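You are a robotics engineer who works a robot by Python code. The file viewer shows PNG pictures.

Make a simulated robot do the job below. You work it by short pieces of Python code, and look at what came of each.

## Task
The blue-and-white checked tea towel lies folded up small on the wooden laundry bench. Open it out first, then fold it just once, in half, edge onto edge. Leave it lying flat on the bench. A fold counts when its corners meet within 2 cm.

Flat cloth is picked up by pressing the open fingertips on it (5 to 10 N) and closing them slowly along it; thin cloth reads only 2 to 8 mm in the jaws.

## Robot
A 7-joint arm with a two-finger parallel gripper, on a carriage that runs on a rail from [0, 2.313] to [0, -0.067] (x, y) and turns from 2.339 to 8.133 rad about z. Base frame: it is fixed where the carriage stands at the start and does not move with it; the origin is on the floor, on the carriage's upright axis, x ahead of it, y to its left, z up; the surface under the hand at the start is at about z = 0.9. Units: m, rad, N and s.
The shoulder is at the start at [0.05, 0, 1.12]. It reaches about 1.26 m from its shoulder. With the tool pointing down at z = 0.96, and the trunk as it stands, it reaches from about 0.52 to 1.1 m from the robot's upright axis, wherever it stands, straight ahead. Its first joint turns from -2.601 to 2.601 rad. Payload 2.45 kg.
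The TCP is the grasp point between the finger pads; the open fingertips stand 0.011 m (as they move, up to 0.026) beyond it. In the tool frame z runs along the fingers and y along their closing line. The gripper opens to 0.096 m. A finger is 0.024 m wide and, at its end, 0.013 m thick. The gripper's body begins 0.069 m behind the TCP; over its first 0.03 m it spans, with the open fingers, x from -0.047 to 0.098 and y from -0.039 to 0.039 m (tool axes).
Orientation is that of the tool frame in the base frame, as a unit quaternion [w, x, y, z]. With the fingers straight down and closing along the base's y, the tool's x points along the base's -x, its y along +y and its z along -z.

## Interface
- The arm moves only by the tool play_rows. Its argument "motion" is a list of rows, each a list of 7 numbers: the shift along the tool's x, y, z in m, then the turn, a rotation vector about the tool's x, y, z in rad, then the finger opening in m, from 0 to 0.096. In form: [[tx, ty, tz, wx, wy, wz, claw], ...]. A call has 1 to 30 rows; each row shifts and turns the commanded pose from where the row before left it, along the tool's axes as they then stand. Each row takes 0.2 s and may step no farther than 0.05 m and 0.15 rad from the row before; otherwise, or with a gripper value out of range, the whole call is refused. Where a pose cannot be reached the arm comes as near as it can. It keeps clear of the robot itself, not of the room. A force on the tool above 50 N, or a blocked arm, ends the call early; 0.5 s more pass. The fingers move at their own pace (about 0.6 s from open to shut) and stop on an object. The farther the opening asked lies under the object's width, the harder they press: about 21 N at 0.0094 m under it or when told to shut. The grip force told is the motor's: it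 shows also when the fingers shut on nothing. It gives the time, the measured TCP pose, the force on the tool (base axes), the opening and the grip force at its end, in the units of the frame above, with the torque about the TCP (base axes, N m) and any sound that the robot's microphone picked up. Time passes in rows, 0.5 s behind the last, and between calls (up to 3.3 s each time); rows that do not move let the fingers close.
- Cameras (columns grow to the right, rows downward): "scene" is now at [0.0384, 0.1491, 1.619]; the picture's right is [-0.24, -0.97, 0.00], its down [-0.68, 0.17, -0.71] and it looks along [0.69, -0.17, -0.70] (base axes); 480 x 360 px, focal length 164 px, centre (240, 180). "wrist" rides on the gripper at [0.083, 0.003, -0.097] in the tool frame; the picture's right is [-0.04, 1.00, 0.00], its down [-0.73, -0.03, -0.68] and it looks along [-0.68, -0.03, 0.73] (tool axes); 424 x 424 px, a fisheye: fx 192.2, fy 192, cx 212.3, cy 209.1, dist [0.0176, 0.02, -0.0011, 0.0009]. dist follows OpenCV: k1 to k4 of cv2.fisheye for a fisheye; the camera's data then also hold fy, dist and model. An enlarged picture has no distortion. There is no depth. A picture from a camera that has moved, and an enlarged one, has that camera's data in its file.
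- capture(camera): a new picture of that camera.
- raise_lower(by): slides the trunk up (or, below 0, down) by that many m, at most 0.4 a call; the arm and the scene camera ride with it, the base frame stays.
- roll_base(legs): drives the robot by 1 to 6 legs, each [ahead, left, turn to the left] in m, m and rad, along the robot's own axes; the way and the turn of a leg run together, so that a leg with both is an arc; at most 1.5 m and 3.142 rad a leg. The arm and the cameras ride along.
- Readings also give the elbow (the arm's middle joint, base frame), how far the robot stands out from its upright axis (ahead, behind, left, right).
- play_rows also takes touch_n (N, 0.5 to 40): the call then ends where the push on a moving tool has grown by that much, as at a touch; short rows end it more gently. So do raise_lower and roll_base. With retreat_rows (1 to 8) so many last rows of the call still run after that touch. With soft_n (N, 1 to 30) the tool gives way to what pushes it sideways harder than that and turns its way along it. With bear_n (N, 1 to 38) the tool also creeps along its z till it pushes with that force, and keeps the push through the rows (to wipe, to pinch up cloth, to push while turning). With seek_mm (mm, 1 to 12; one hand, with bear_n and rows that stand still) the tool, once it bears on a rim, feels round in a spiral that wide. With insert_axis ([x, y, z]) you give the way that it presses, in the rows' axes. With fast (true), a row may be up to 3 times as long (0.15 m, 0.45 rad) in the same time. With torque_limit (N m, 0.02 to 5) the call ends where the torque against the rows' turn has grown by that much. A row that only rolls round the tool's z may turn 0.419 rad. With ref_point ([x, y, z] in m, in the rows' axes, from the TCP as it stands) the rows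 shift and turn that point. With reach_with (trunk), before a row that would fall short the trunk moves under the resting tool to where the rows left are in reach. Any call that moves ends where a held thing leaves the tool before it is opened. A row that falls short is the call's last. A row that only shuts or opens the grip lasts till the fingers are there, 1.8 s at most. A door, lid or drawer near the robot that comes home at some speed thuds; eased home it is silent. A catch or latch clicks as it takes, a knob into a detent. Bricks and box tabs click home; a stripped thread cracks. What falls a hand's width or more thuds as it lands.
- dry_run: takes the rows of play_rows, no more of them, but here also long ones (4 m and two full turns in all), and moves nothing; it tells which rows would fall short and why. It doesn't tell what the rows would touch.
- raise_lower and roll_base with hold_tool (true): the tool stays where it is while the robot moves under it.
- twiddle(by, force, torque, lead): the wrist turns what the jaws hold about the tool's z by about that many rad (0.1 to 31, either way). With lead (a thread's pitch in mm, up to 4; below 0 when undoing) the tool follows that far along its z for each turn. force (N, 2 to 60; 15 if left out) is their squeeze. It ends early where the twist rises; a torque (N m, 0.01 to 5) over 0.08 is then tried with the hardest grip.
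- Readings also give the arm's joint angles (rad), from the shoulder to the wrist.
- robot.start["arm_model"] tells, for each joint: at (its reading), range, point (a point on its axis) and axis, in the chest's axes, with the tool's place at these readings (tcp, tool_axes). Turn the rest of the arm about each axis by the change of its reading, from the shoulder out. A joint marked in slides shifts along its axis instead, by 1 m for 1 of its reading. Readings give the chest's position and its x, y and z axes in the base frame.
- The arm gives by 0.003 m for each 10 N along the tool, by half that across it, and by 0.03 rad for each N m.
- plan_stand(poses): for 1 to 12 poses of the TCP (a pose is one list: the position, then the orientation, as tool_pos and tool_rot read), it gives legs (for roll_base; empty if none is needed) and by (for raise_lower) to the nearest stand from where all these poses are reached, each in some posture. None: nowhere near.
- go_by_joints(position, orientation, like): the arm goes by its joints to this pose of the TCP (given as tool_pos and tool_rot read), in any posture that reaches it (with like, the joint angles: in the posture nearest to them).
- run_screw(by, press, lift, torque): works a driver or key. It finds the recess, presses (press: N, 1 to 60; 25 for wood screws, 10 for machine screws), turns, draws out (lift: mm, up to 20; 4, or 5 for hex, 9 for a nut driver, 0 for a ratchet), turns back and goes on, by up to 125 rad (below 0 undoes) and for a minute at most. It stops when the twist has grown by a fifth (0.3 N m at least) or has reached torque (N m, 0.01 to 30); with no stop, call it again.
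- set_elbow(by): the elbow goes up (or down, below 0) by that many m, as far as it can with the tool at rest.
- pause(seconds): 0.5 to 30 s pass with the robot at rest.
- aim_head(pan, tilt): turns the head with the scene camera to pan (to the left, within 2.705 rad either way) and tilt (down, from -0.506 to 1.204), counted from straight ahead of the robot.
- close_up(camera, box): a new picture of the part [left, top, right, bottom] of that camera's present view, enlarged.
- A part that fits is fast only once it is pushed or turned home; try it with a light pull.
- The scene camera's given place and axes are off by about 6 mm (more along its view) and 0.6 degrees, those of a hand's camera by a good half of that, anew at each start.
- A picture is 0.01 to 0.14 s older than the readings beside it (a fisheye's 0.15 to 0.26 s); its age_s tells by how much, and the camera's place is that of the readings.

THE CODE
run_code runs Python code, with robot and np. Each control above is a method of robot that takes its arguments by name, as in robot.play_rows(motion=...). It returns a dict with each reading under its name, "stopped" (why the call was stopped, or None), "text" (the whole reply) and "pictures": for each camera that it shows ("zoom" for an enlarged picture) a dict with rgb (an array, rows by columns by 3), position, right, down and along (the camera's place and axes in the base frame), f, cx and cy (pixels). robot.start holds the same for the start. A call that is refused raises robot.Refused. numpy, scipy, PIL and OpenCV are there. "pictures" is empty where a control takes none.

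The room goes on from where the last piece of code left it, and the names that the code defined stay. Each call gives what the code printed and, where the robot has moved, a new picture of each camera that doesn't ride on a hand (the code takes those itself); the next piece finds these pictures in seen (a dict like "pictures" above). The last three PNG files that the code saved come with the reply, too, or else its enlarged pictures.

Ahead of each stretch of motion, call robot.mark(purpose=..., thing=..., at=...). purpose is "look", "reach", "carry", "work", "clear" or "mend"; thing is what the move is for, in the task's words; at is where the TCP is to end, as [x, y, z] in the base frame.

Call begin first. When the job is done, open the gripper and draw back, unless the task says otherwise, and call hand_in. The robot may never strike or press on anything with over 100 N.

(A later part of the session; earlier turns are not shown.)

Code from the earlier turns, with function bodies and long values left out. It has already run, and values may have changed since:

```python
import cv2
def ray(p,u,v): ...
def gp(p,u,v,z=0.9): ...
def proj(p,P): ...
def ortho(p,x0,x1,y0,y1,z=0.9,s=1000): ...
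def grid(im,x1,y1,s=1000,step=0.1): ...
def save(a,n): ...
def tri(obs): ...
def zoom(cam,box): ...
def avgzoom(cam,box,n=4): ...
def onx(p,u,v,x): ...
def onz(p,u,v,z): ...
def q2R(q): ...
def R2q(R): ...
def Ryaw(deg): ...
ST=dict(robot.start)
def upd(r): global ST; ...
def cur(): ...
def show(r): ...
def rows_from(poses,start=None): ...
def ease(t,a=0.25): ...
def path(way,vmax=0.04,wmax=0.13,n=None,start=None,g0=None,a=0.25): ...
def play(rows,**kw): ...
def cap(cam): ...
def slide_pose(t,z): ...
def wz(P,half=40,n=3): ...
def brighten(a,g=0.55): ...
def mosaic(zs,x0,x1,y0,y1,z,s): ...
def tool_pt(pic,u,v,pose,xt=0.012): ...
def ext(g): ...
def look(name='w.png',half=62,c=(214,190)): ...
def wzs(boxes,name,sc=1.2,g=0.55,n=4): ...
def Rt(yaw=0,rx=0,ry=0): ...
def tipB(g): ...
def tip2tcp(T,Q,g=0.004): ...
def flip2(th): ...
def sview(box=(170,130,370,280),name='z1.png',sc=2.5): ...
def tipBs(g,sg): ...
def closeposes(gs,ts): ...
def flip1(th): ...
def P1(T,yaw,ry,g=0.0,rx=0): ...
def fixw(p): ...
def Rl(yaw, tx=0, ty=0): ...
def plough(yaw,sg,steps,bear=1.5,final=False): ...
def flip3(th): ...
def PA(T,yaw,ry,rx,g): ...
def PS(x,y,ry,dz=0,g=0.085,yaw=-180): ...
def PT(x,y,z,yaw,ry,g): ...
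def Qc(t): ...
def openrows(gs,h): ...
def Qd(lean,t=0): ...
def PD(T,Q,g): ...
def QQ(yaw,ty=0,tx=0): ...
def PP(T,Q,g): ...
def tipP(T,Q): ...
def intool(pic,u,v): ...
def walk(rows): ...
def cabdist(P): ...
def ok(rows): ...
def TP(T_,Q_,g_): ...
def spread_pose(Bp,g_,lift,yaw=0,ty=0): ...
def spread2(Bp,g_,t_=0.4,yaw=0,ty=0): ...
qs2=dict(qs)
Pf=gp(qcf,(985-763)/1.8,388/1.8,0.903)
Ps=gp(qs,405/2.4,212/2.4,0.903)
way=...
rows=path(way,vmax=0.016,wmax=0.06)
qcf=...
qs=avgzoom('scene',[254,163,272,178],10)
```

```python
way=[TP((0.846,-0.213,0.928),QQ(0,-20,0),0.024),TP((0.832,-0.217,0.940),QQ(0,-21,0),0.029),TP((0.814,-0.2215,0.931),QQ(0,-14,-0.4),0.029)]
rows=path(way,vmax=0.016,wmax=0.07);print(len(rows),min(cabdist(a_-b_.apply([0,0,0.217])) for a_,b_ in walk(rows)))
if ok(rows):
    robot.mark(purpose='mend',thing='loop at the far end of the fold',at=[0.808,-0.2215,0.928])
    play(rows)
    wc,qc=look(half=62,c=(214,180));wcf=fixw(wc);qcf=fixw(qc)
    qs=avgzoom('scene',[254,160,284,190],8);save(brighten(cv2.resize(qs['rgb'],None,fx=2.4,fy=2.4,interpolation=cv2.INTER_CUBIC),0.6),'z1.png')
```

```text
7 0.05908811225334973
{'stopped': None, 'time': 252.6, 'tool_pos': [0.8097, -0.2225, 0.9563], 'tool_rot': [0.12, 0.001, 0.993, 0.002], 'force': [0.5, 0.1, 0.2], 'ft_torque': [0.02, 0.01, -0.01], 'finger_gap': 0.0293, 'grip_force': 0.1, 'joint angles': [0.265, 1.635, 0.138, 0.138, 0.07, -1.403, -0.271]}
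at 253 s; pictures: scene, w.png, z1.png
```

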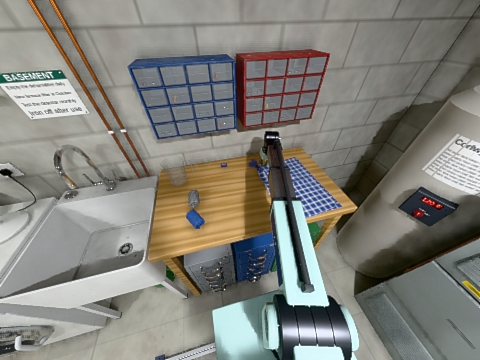

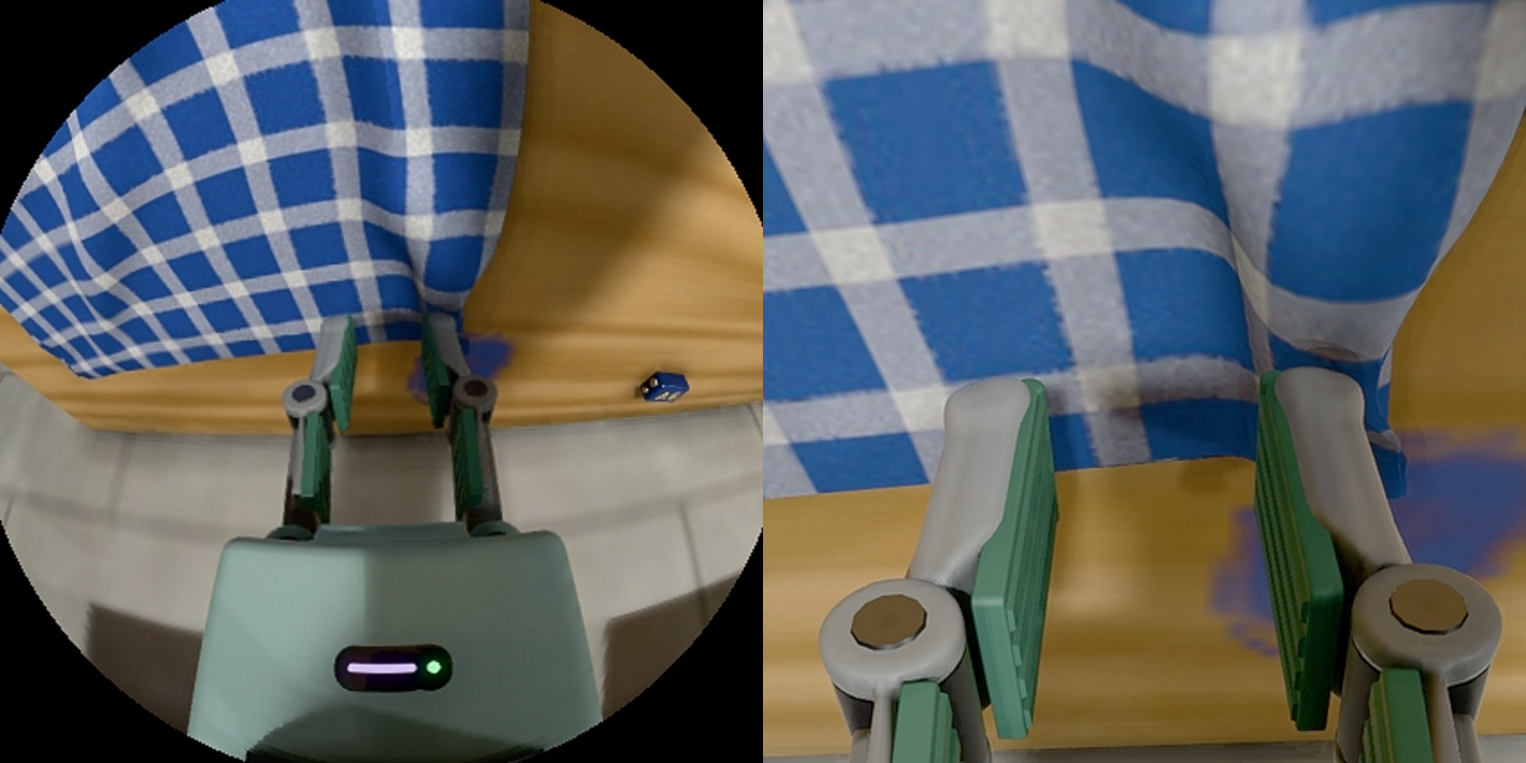

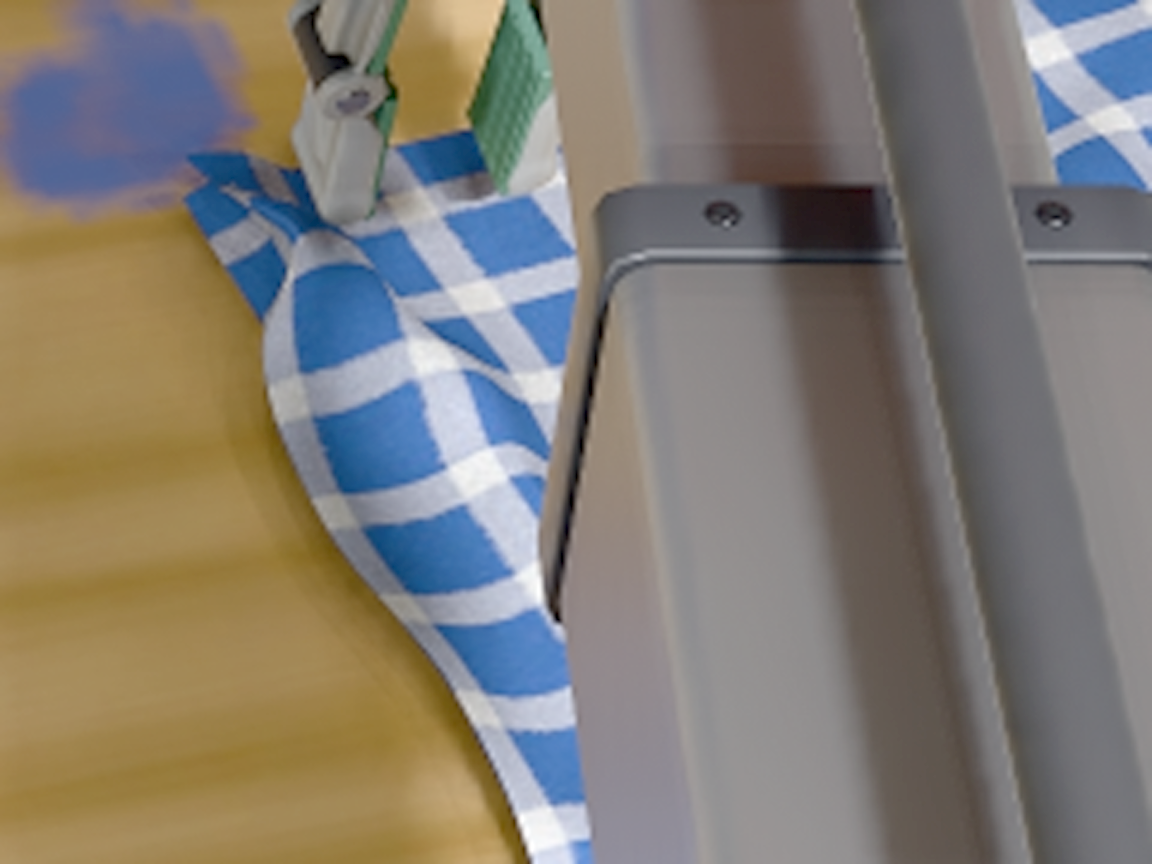

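```python
Q8=QQ(0,-6,-0.4)
way=[TP((0.803,-0.2225,0.921),QQ(0,-8,-0.4),0.029),TP((0.802,-0.2225,0.907),Q8,0.029)]
rows=path(way,vmax=0.012,wmax=0.06);print(len(rows),min(cabdist(a_-b_.apply([0,0,0.217])) for a_,b_ in walk(rows)))
robot.mark(purpose='work',thing='tea towel: smooth the far end of the fold',at=[0.80,-0.205,0.925])
play(rows)
pp,RR=cur();Bp=pp+RR.apply(tipBs(0.029,-1))
poses=[spread2(Bp,g_,ty=-6) for g_ in [0.029,0.029,0.029,0.029,0.033,0.037,0.041,0.045,0.049,0.053]]
play(rows_from(poses),bear_n=6)
pp,RR=cur();g_=ST['finger_gap'];print('pin',pp+RR.apply(tipBs(g_,-1)),'sweeper',pp+RR.apply(tipBs(g_,1)))
wc,qc=look(half=62,c=(235,200));wcf=fixw(wc);qcf=fixw(qc)
qs=avgzoom('scene',[254,160,284,190],8);save(brighten(cv2.resize(qs['rgb'],None,fx=2.4,fy=2.4,interpolation=cv2.INTER_CUBIC),0.6),'z1.png')
```

```text
4 0.06276940870290701
{'stopped': None, 'time': 253.9, 'tool_pos': [0.7986, -0.2221, 0.9337], 'tool_rot': [0.054, 0.0, 0.999, 0.003], 'force': [0.7, 0.3, 0.0], 'ft_torque': [0.04, 0.02, 0.0], 'finger_gap': 0.0293, 'grip_force': 0.2, 'joint angles': [0.258, 1.609, 0.147, 0.147, 0.033, -1.506, -0.267]}
{'stopped': None, 'time': 256.5, 'tool_pos': [0.7998, -0.2102, 0.9268], 'tool_rot': [0.049, -0.001, 0.999, 0.001], 'force': [-0.9, -1.3, 4.8], 'ft_torque': [-0.14, 0.03, 0.02], 'finger_gap': 0.0528, 'grip_force': 0.3, 'joint angles': [0.243, 1.6, 0.147, 0.145, 0.026, -1.504, -0.25]}
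pin [ 0.80224369 -0.24054892  0.90253871] sweeper [ 0.80211631 -0.17974917  0.90265419]
at 257 s; pictures: scene, w.png, z1.png
```

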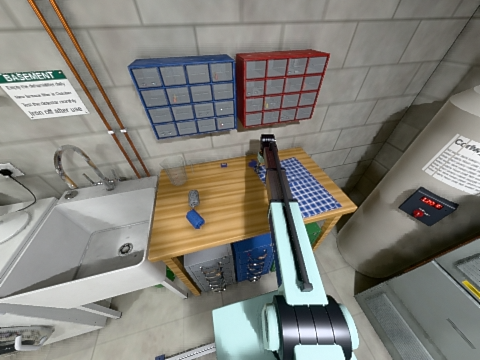

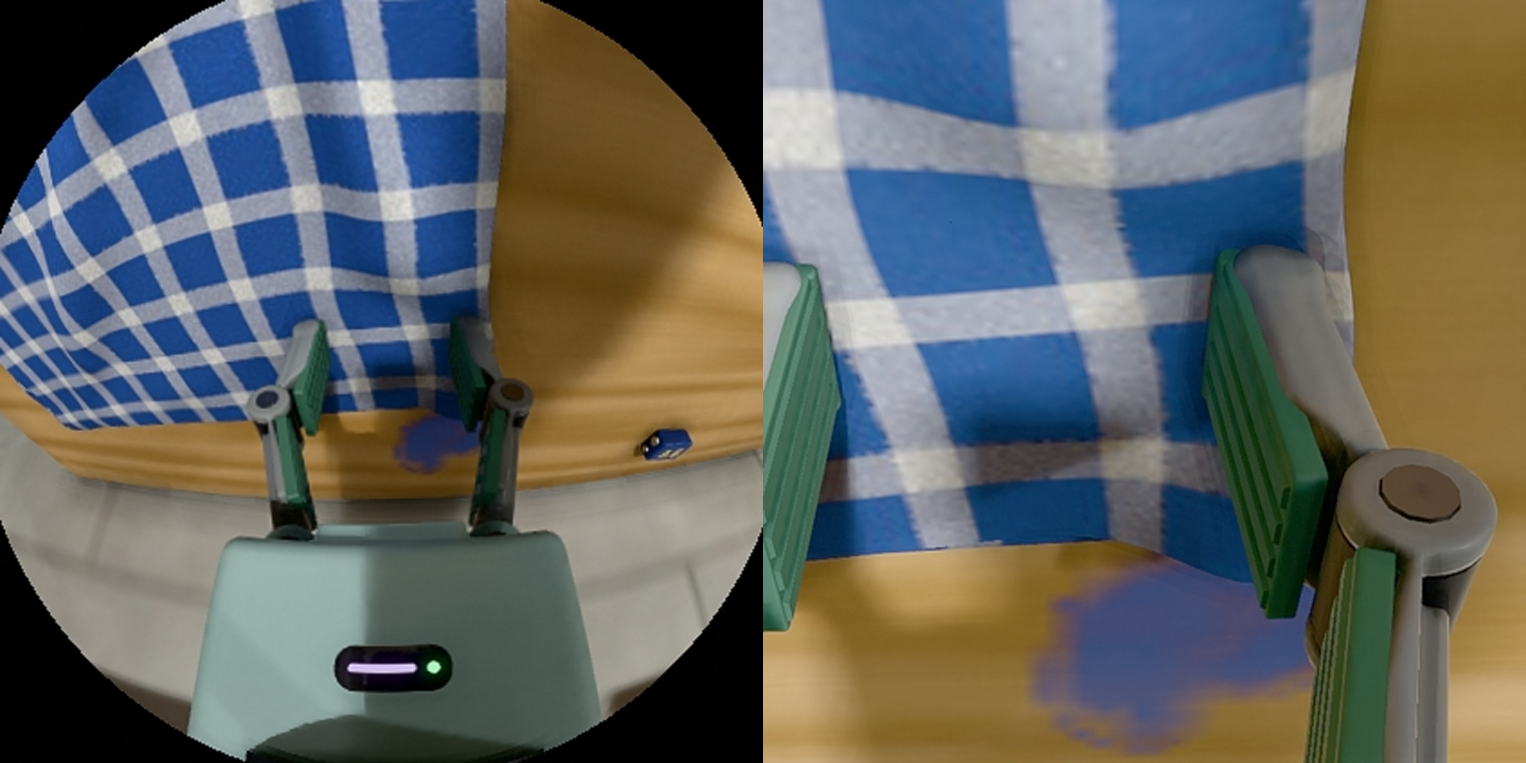

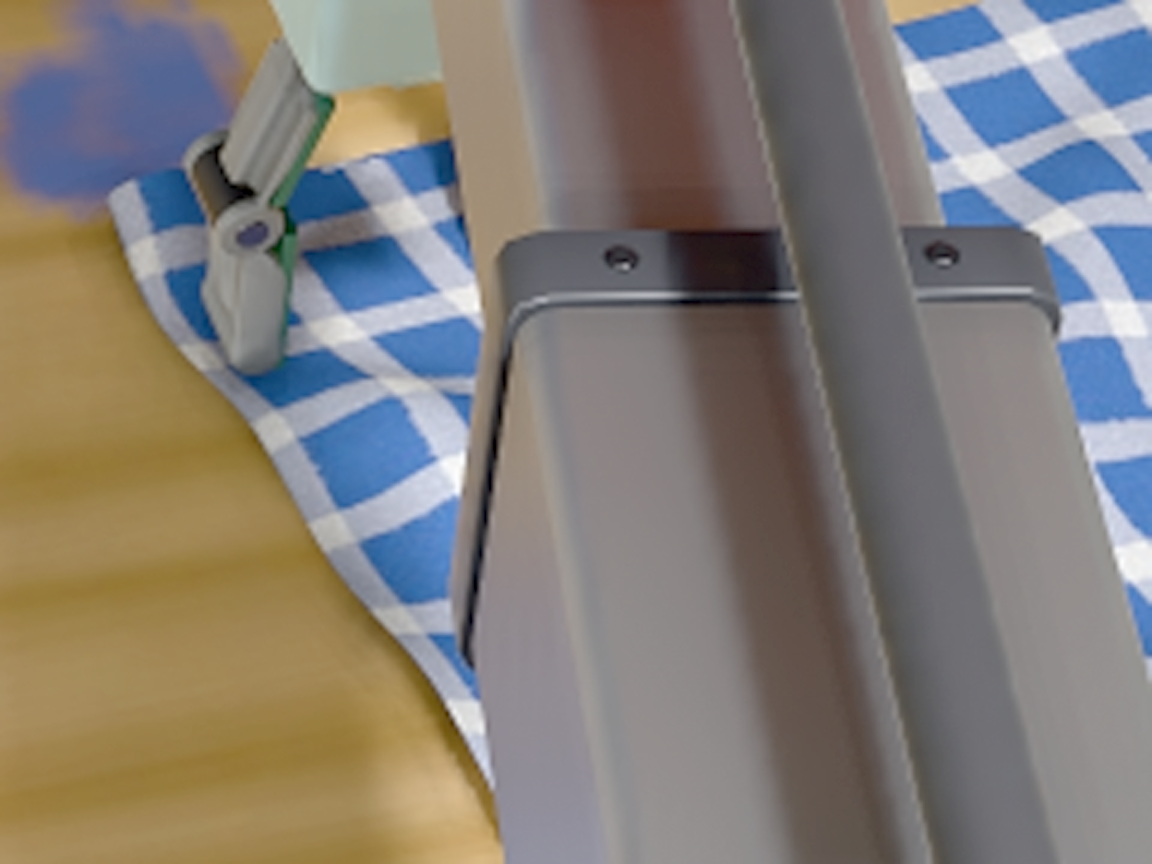

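```python
pp,RR=cur()
play(rows_from([(pp+[0.002,0.0005,0],RR,0.053),(pp+[0.004,0.001,0],RR,0.053)]),bear_n=5)
pp,RR=cur();tt=pp+RR.apply([0,0,ext(0.053)])
way=[TP(tt+[-0.002,0,0.016],QQ(0,-12,0),0.053),TP((0.755,-0.24,0.955),QQ(-5,-12,0),0.05),TP((0.60,-0.37,0.985),QQ(-25,-5,0),0.045),TP((0.462,-0.478,0.965),QQ(-45,0,0),0.04)]
rows=path(way,vmax=0.042,wmax=0.13);print(len(rows),min(cabdist(a_-b_.apply([0,0,0.217])) for a_,b_ in walk(rows)))
if ok(rows):
    robot.mark(purpose='reach',thing='curled front corner of the tea towel',at=[0.445,-0.495,0.94])
    play(rows)
    wc,qc=look(half=70,c=(214,150));wcf=fixw(wc);qcf=fixw(qc)
    sview([230,140,370,245])
```

```text
{'stopped': None, 'time': 257.3, 'tool_pos': [0.8019, -0.2079, 0.9268], 'tool_rot': [0.049, -0.001, 0.999, 0.002], 'force': [-1.4, -1.1, 4.4], 'ft_torque': [-0.14, 0.12, -0.01], 'finger_gap': 0.0528, 'grip_force': 0.9, 'joint angles': [0.239, 1.6, 0.148, 0.147, 0.026, -1.506, -0.246]}
16 0.06781258027729635
{'stopped': None, 'time': 261.1, 'tool_pos': [0.4622, -0.4806, 0.9863], 'tool_rot': [0.0, 0.381, 0.925, 0.003], 'force': [-0.4, -1.1, 0.1], 'ft_torque': [0.02, 0.01, 0.01], 'finger_gap': 0.0397, 'grip_force': 0.0, 'joint angles': [0.829, 1.705, 0.08, 0.079, 0.005, -1.709, -0.049]}
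at 261 s; pictures: scene, w.png, z1.png
```

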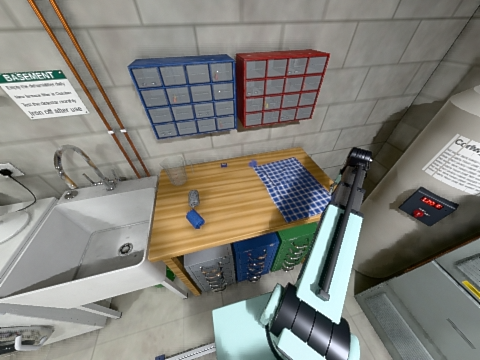

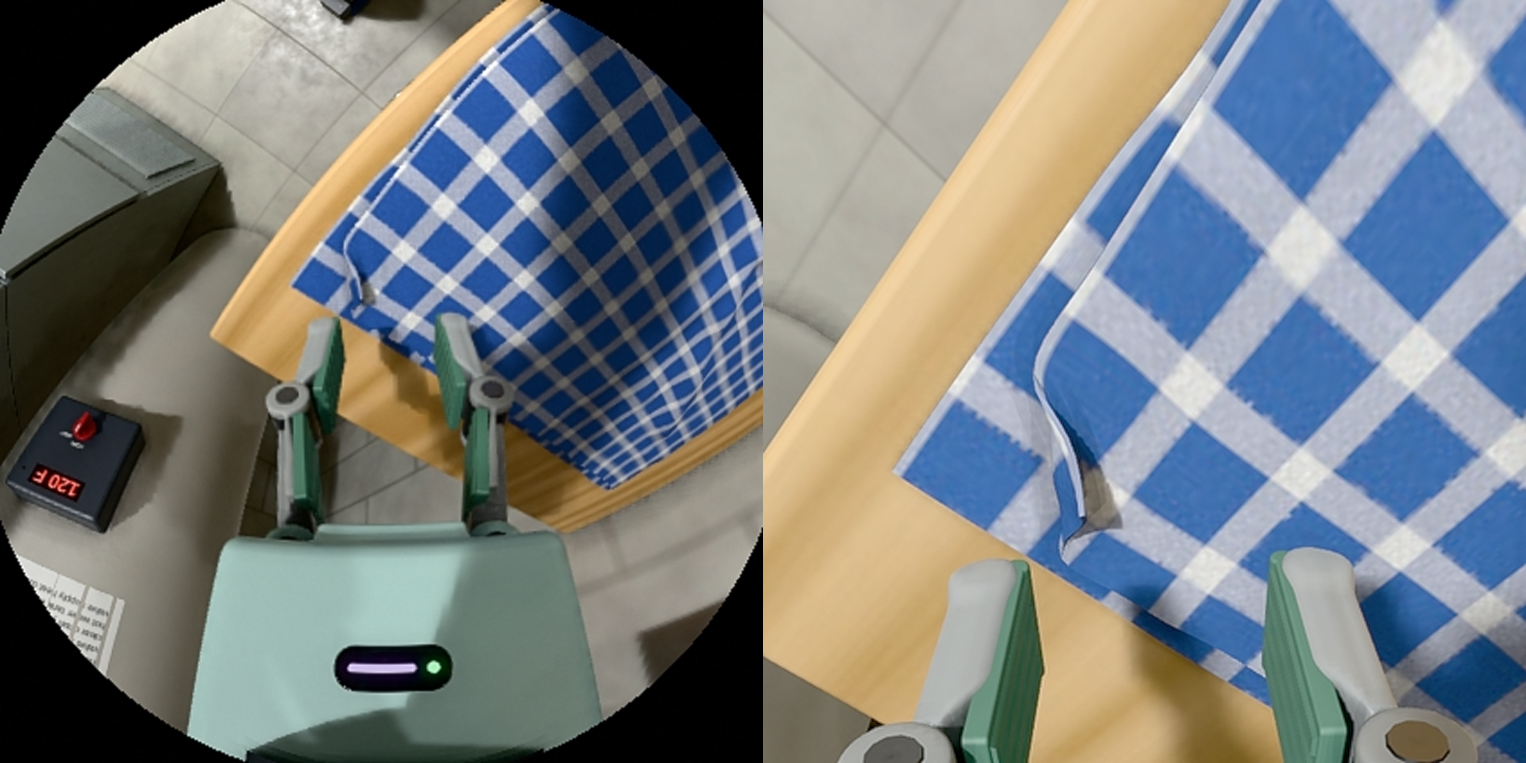

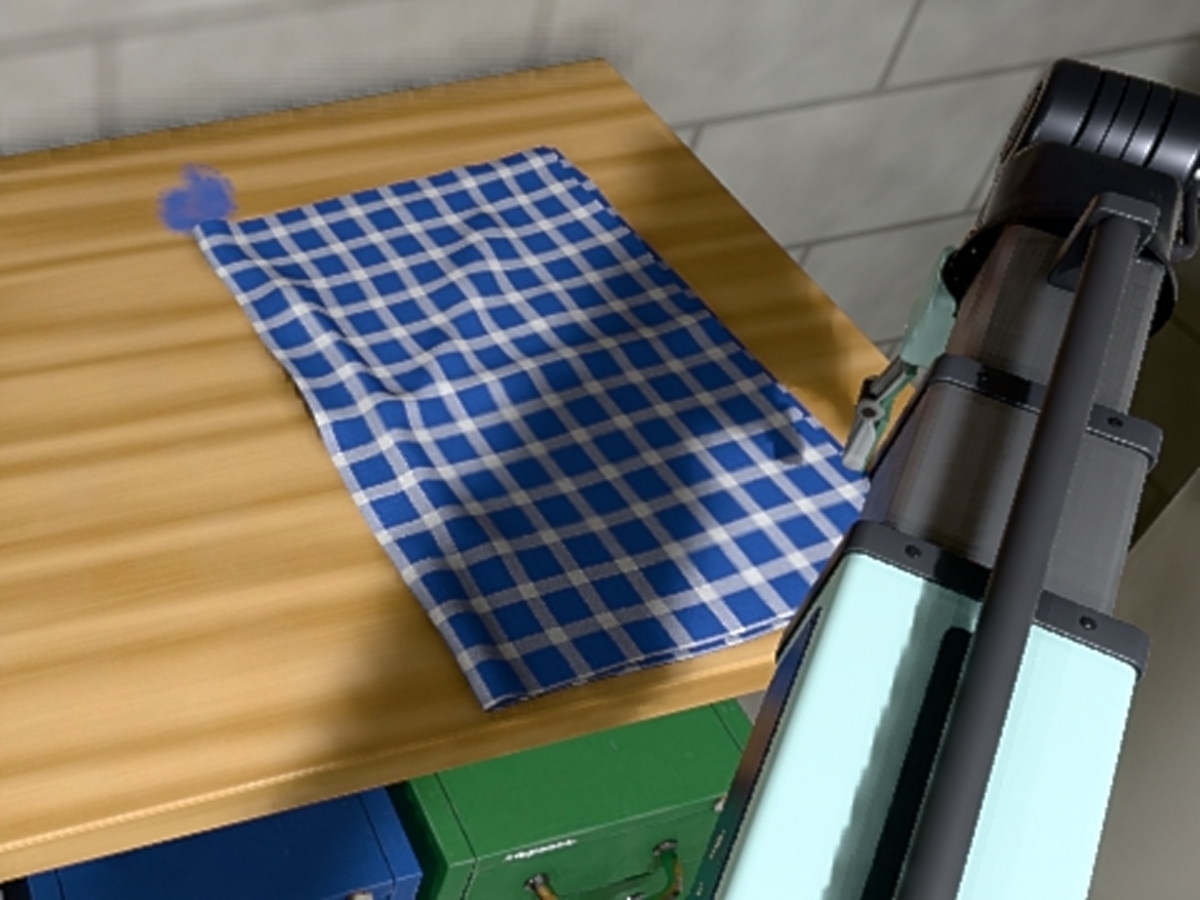

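```python
def Z(u,v,z): return gp(qcf,(u-763)/1.8,v/1.8,z).round(4)
print('bottom corner',Z(893,470,0.901),'near edge',Z(1040,262,0.901),Z(1205,45,0.901),'end edge',Z(1030,560,0.901),Z(1230,680,0.901))
print('top near edge',Z(1075,310,0.903),Z(1170,150,0.903),Z(1270,5,0.903),'top end',Z(1135,605,0.903),Z(1243,662,0.903))
print('curl base',Z(1035,380,0.905),Z(1066,560,0.905))
for z_ in (0.915,0.92,0.925,0.93): print('tip',Z(1085,517,z_))
print('x1',Z(1190,395,0.903),'x2',Z(1212,580,0.903))
qs_=wzs([(192,160,22)],'w.png',sc=2.4,g=0.7,n=6);qk=fixw(qs_[0])
save(grid(brighten(ortho(wcf,0.39,0.56,-0.56,-0.36,0.902,5000),0.7),0.56,-0.36,5000,0.02),'o.png')
```

```text
bottom corner [ 0.4234 -0.5234  0.901 ] near edge [ 0.4207 -0.4661  0.901 ] [ 0.4201 -0.4207  0.901 ] end edge [ 0.4616 -0.5212  0.901 ] [ 0.5273 -0.5143  0.901 ]
top near edge [ 0.4312 -0.4677  0.903 ] [ 0.4261 -0.4353  0.903 ] [ 0.424  -0.4099  0.903 ] top end [ 0.4892 -0.5125  0.903 ] [ 0.5238 -0.5065  0.903 ]
curl base [ 0.4337 -0.4835  0.905 ] [ 0.4667 -0.513   0.905 ]
tip [ 0.4589 -0.4963  0.915 ]
tip [ 0.4572 -0.494   0.92  ]
tip [ 0.4554 -0.4917  0.925 ]
tip [ 0.4537 -0.4894  0.93  ]
x1 [ 0.4604 -0.4642  0.903 ] x2 [ 0.4982 -0.4938  0.903 ]
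at 261 s; pictures: w.png, o.png
```

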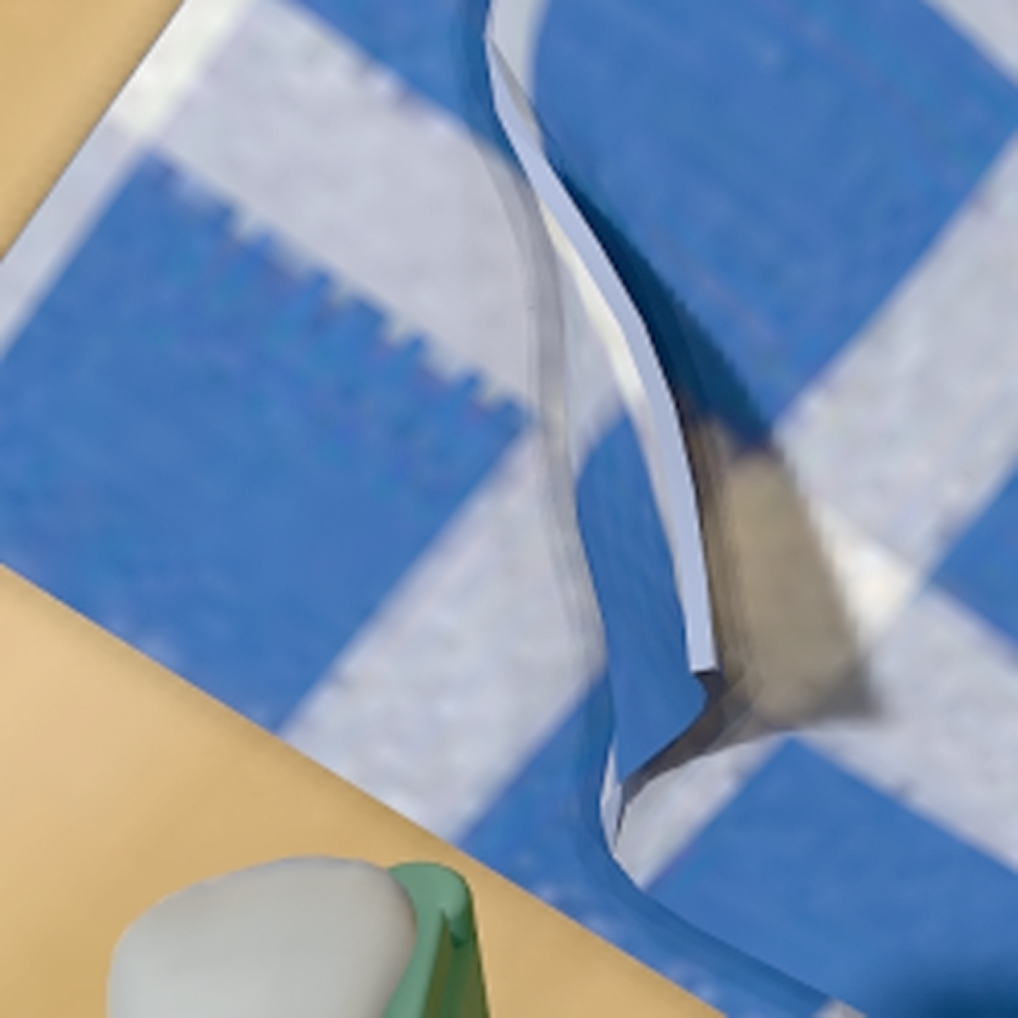

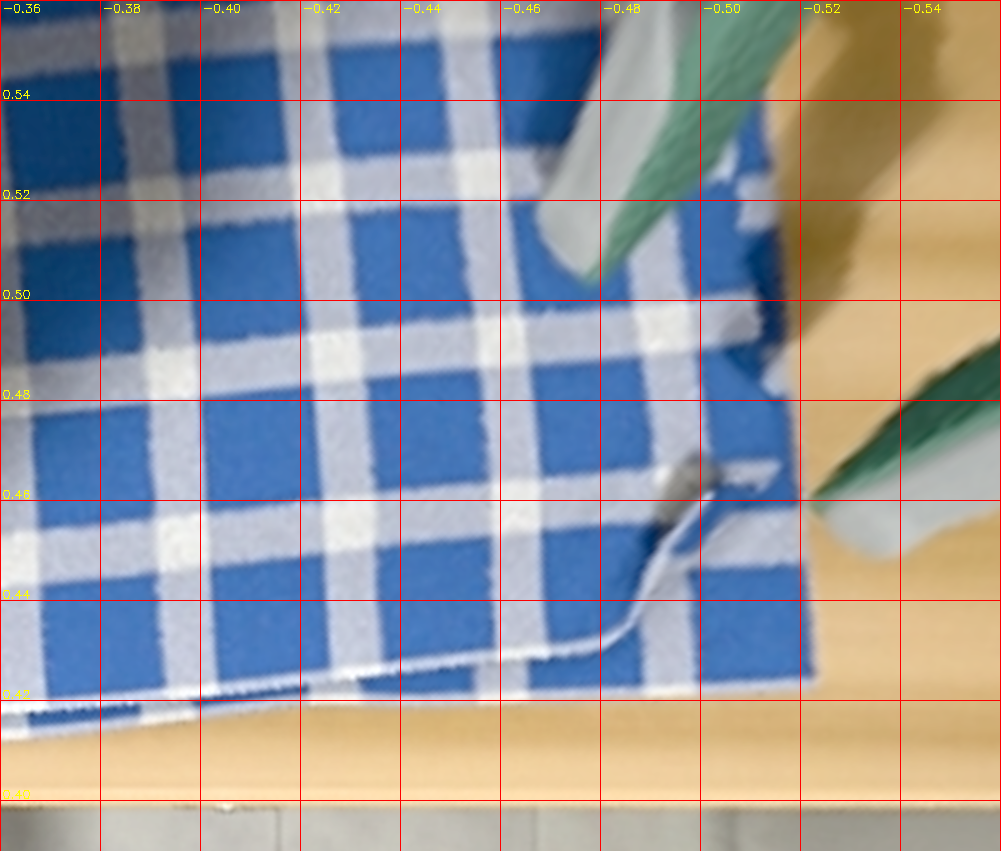

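```python
Qc=QQ(-42,0,0)
way=[TP((0.455,-0.494,0.936),Qc,0.034),TP((0.4528,-0.4975,0.9115),Qc,0.026)]
rows=path(way,vmax=0.018)+[[0,0,0,0,0,0,0.014],[0,0,0,0,0,0,0.0]]
robot.mark(purpose='reach',thing='curled front corner of the tea towel',at=[float(x) for x in way[-1][0]])
play(rows)
wc,qc=look(half=50,c=(214,180));wcf=fixw(wc);qcf=fixw(qc)
```

```text
{'stopped': None, 'time': 263.2, 'tool_pos': [0.4537, -0.4937, 0.9348], 'tool_rot': [-0.002, 0.362, 0.932, 0.001], 'force': [-0.3, -0.6, 0.6], 'ft_torque': [-0.03, 0.0, 0.02], 'finger_gap': 0.0023, 'grip_force': 20.3, 'joint angles': [0.852, 1.621, 0.08, 0.079, 0.0, -1.623, -0.115]}
at 263 s; pictures: scene, w.png
```

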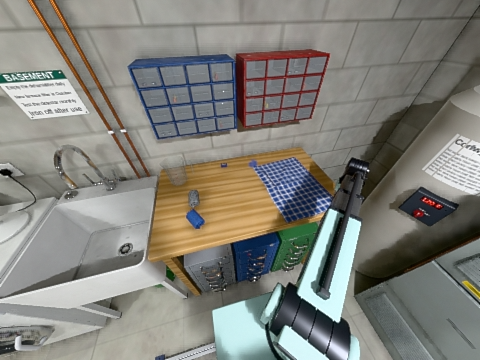

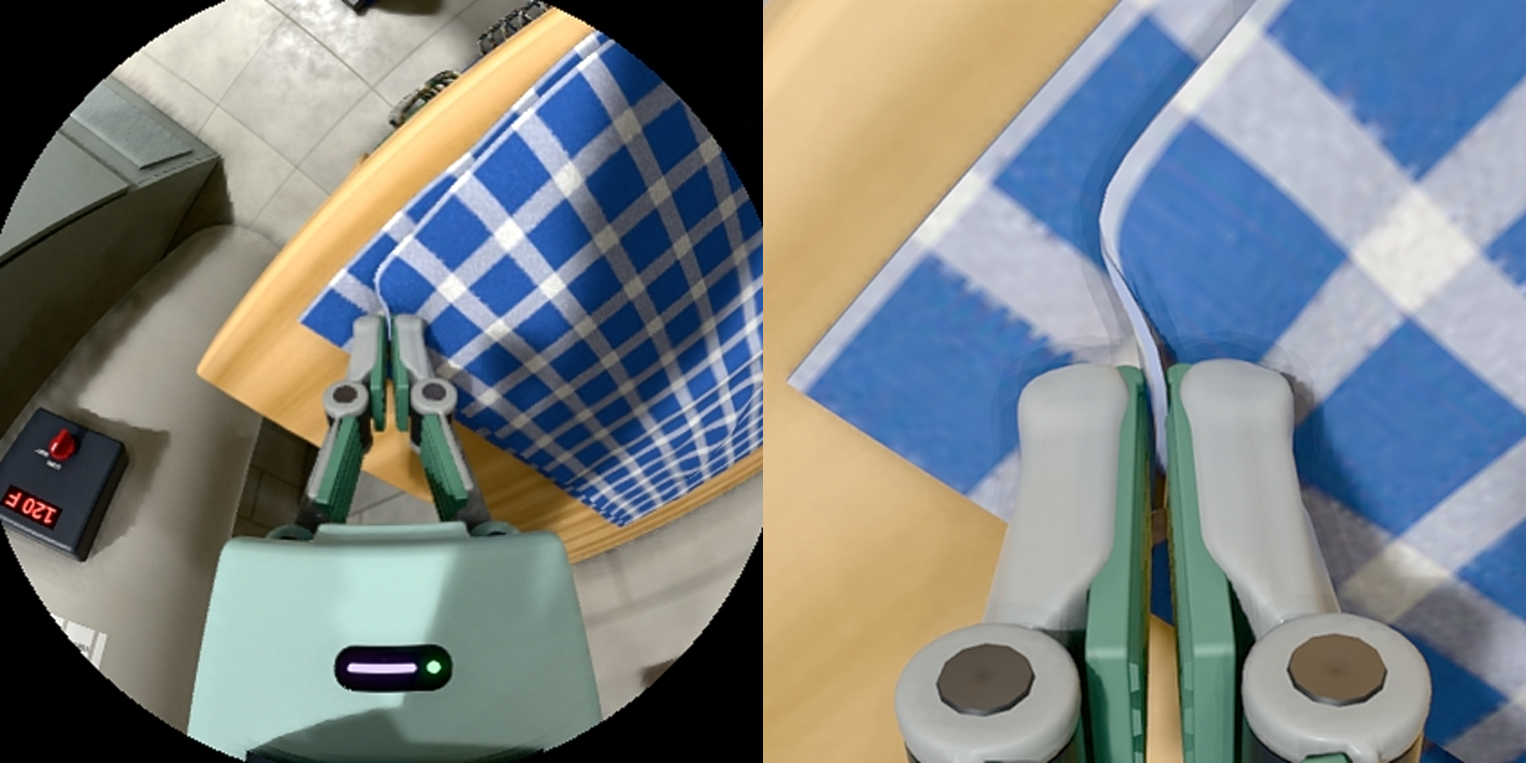

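```python
Qe=QQ(-42,0,-46)
way=[tipP((0.446,-0.502,0.918),QQ(-42,0,-20)),tipP((0.435,-0.5135,0.9165),Qe)]
rows=path(way,vmax=0.008,wmax=0.11,g0=0.0);print(len(rows))
ret=[TP((0.4215,-0.5285,0.924),Qe,0.012),TP((0.412,-0.538,0.945),QQ(-42,0,-40),0.012)]
rows2=path(ret,vmax=0.014,g0=0.012,start=walk(rows)[-1])
if ok(rows+rows2):
    robot.mark(purpose='work',thing='tea towel: lay the front corner on the bottom corner',at=[float(x) for x in way[-1][0]])
    play(rows)
    wc,qc=look(half=62,c=(214,170));wcf=fixw(wc);qcf=fixw(qc)
    sview([230,140,370,245])
    save(grid(brighten(ortho(wcf,0.39,0.56,-0.56,-0.36,0.902,5000),0.7),0.56,-0.36,5000,0.02),'o.png')
```

```text
10
{'stopped': None, 'time': 265.6, 'tool_pos': [0.4264, -0.5282, 0.9339], 'tool_rot': [0.141, 0.329, 0.861, 0.362], 'force': [0.6, 0.6, 0.5], 'ft_torque': [-0.03, 0.05, -0.01], 'finger_gap': 0.0017, 'grip_force': 21.1, 'joint angles': [1.152, 1.52, 0.106, 0.106, 0.742, -1.829, -0.344]}
at 266 s; pictures: scene, w.png, z1.png, o.png
```

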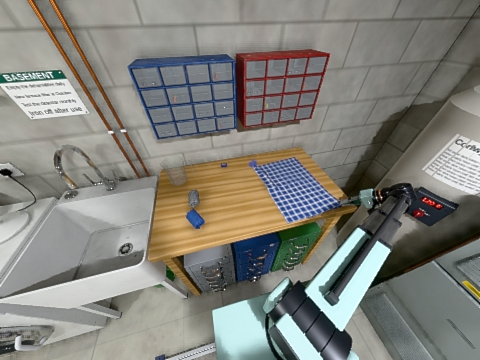

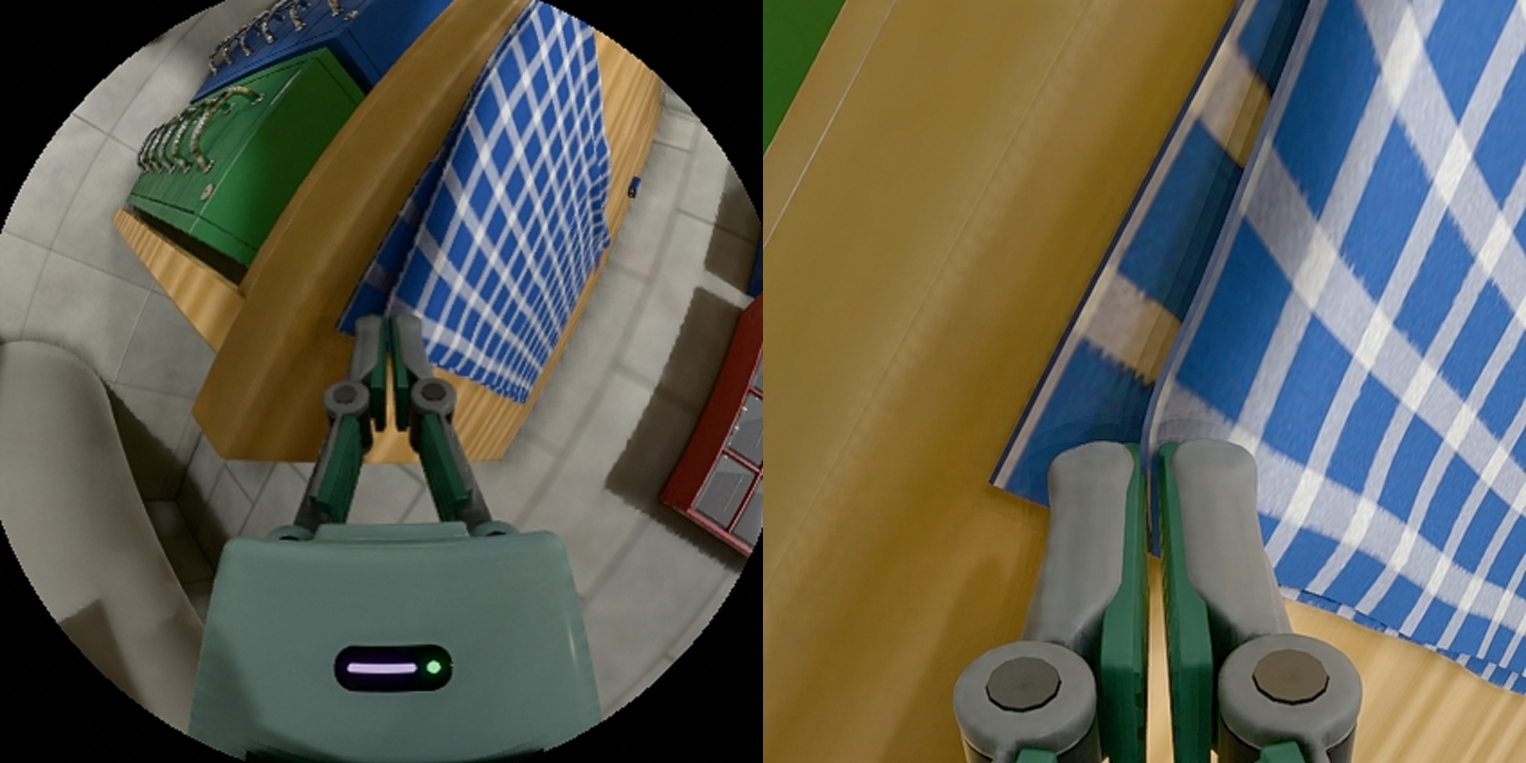

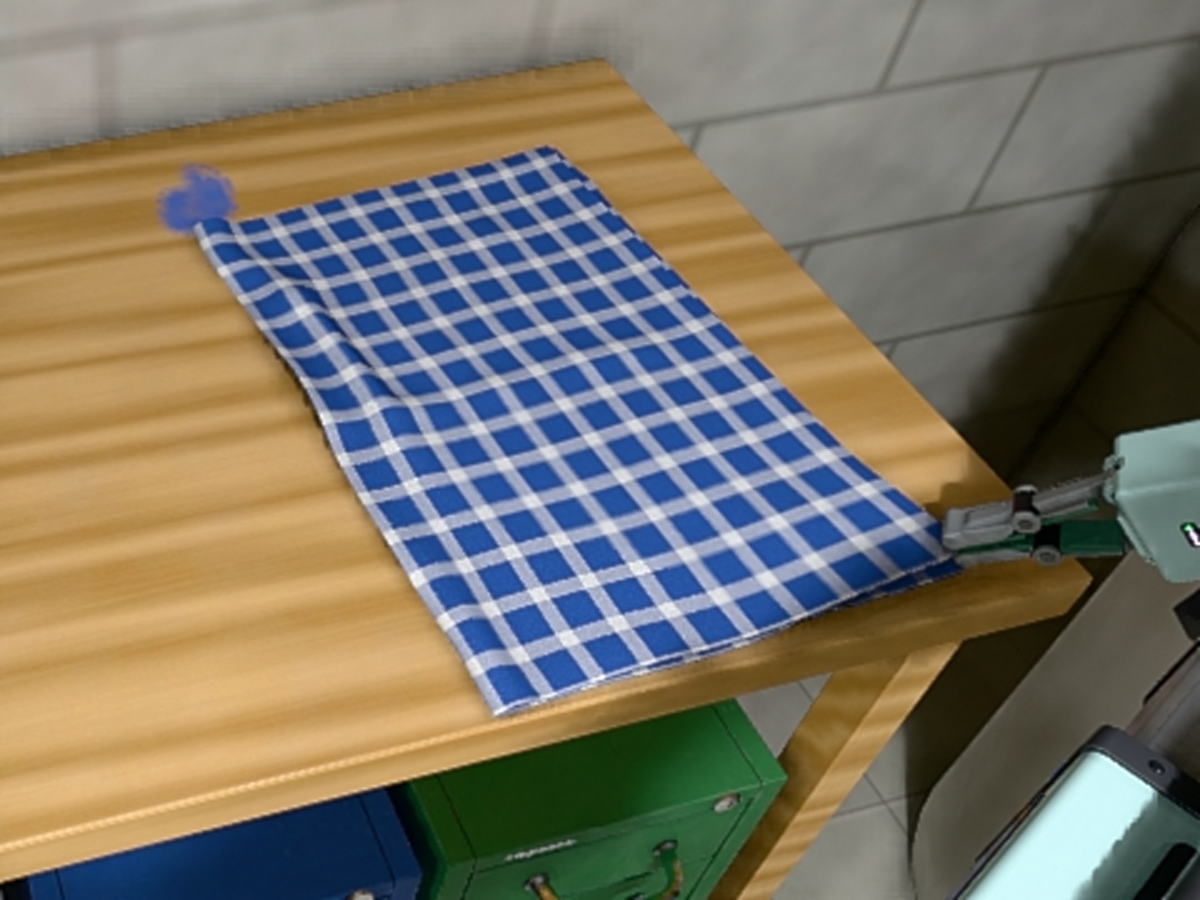

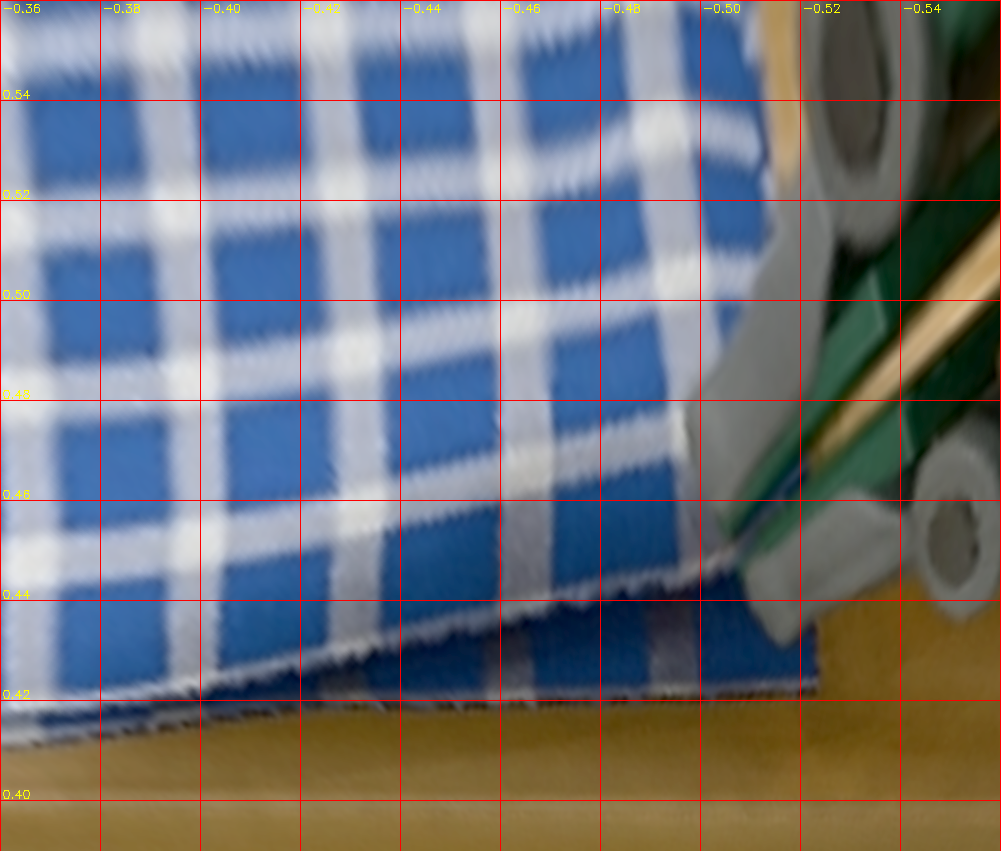

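```python
pp,RR=cur()
play(rows_from([(pp+[-0.002,0.0005,-0.0005],RR,0.0),(pp+[-0.003,0.001,-0.001],RR,0.012)]))
robot.mark(purpose='clear',thing='front corner of the tea towel',at=[float(x) for x in ret[-1][0]])
rows2=path(ret,vmax=0.014,g0=0.012)
play(rows2)
wc,qc=look(half=50,c=(214,160));wcf=fixw(wc);qcf=fixw(qc)
sview([230,140,370,245])
save(grid(brighten(ortho(wcf,0.39,0.56,-0.56,-0.36,0.902,5000),0.7),0.56,-0.36,5000,0.02),'o.png')
```

```text
{'stopped': None, 'time': 266.4, 'tool_pos': [0.4207, -0.5276, 0.9332], 'tool_rot': [0.141, 0.329, 0.861, 0.362], 'force': [-0.5, 1.4, 0.6], 'ft_torque': [0.01, -0.02, 0.01], 'finger_gap': 0.0114, 'grip_force': 0.1, 'joint angles': [1.155, 1.518, 0.106, 0.106, 0.742, -1.831, -0.349]}
{'stopped': None, 'time': 267.9, 'tool_pos': [0.4015, -0.5519, 0.9664], 'tool_rot': [0.126, 0.336, 0.876, 0.322], 'force': [-0.4, 0.7, -0.8], 'ft_torque': [0.02, 0.02, 0.0], 'finger_gap': 0.0114, 'grip_force': 0.2, 'joint angles': [1.176, 1.587, 0.11, 0.108, 0.658, -1.866, -0.342]}
at 268 s; pictures: scene, w.png, z1.png, o.png
```

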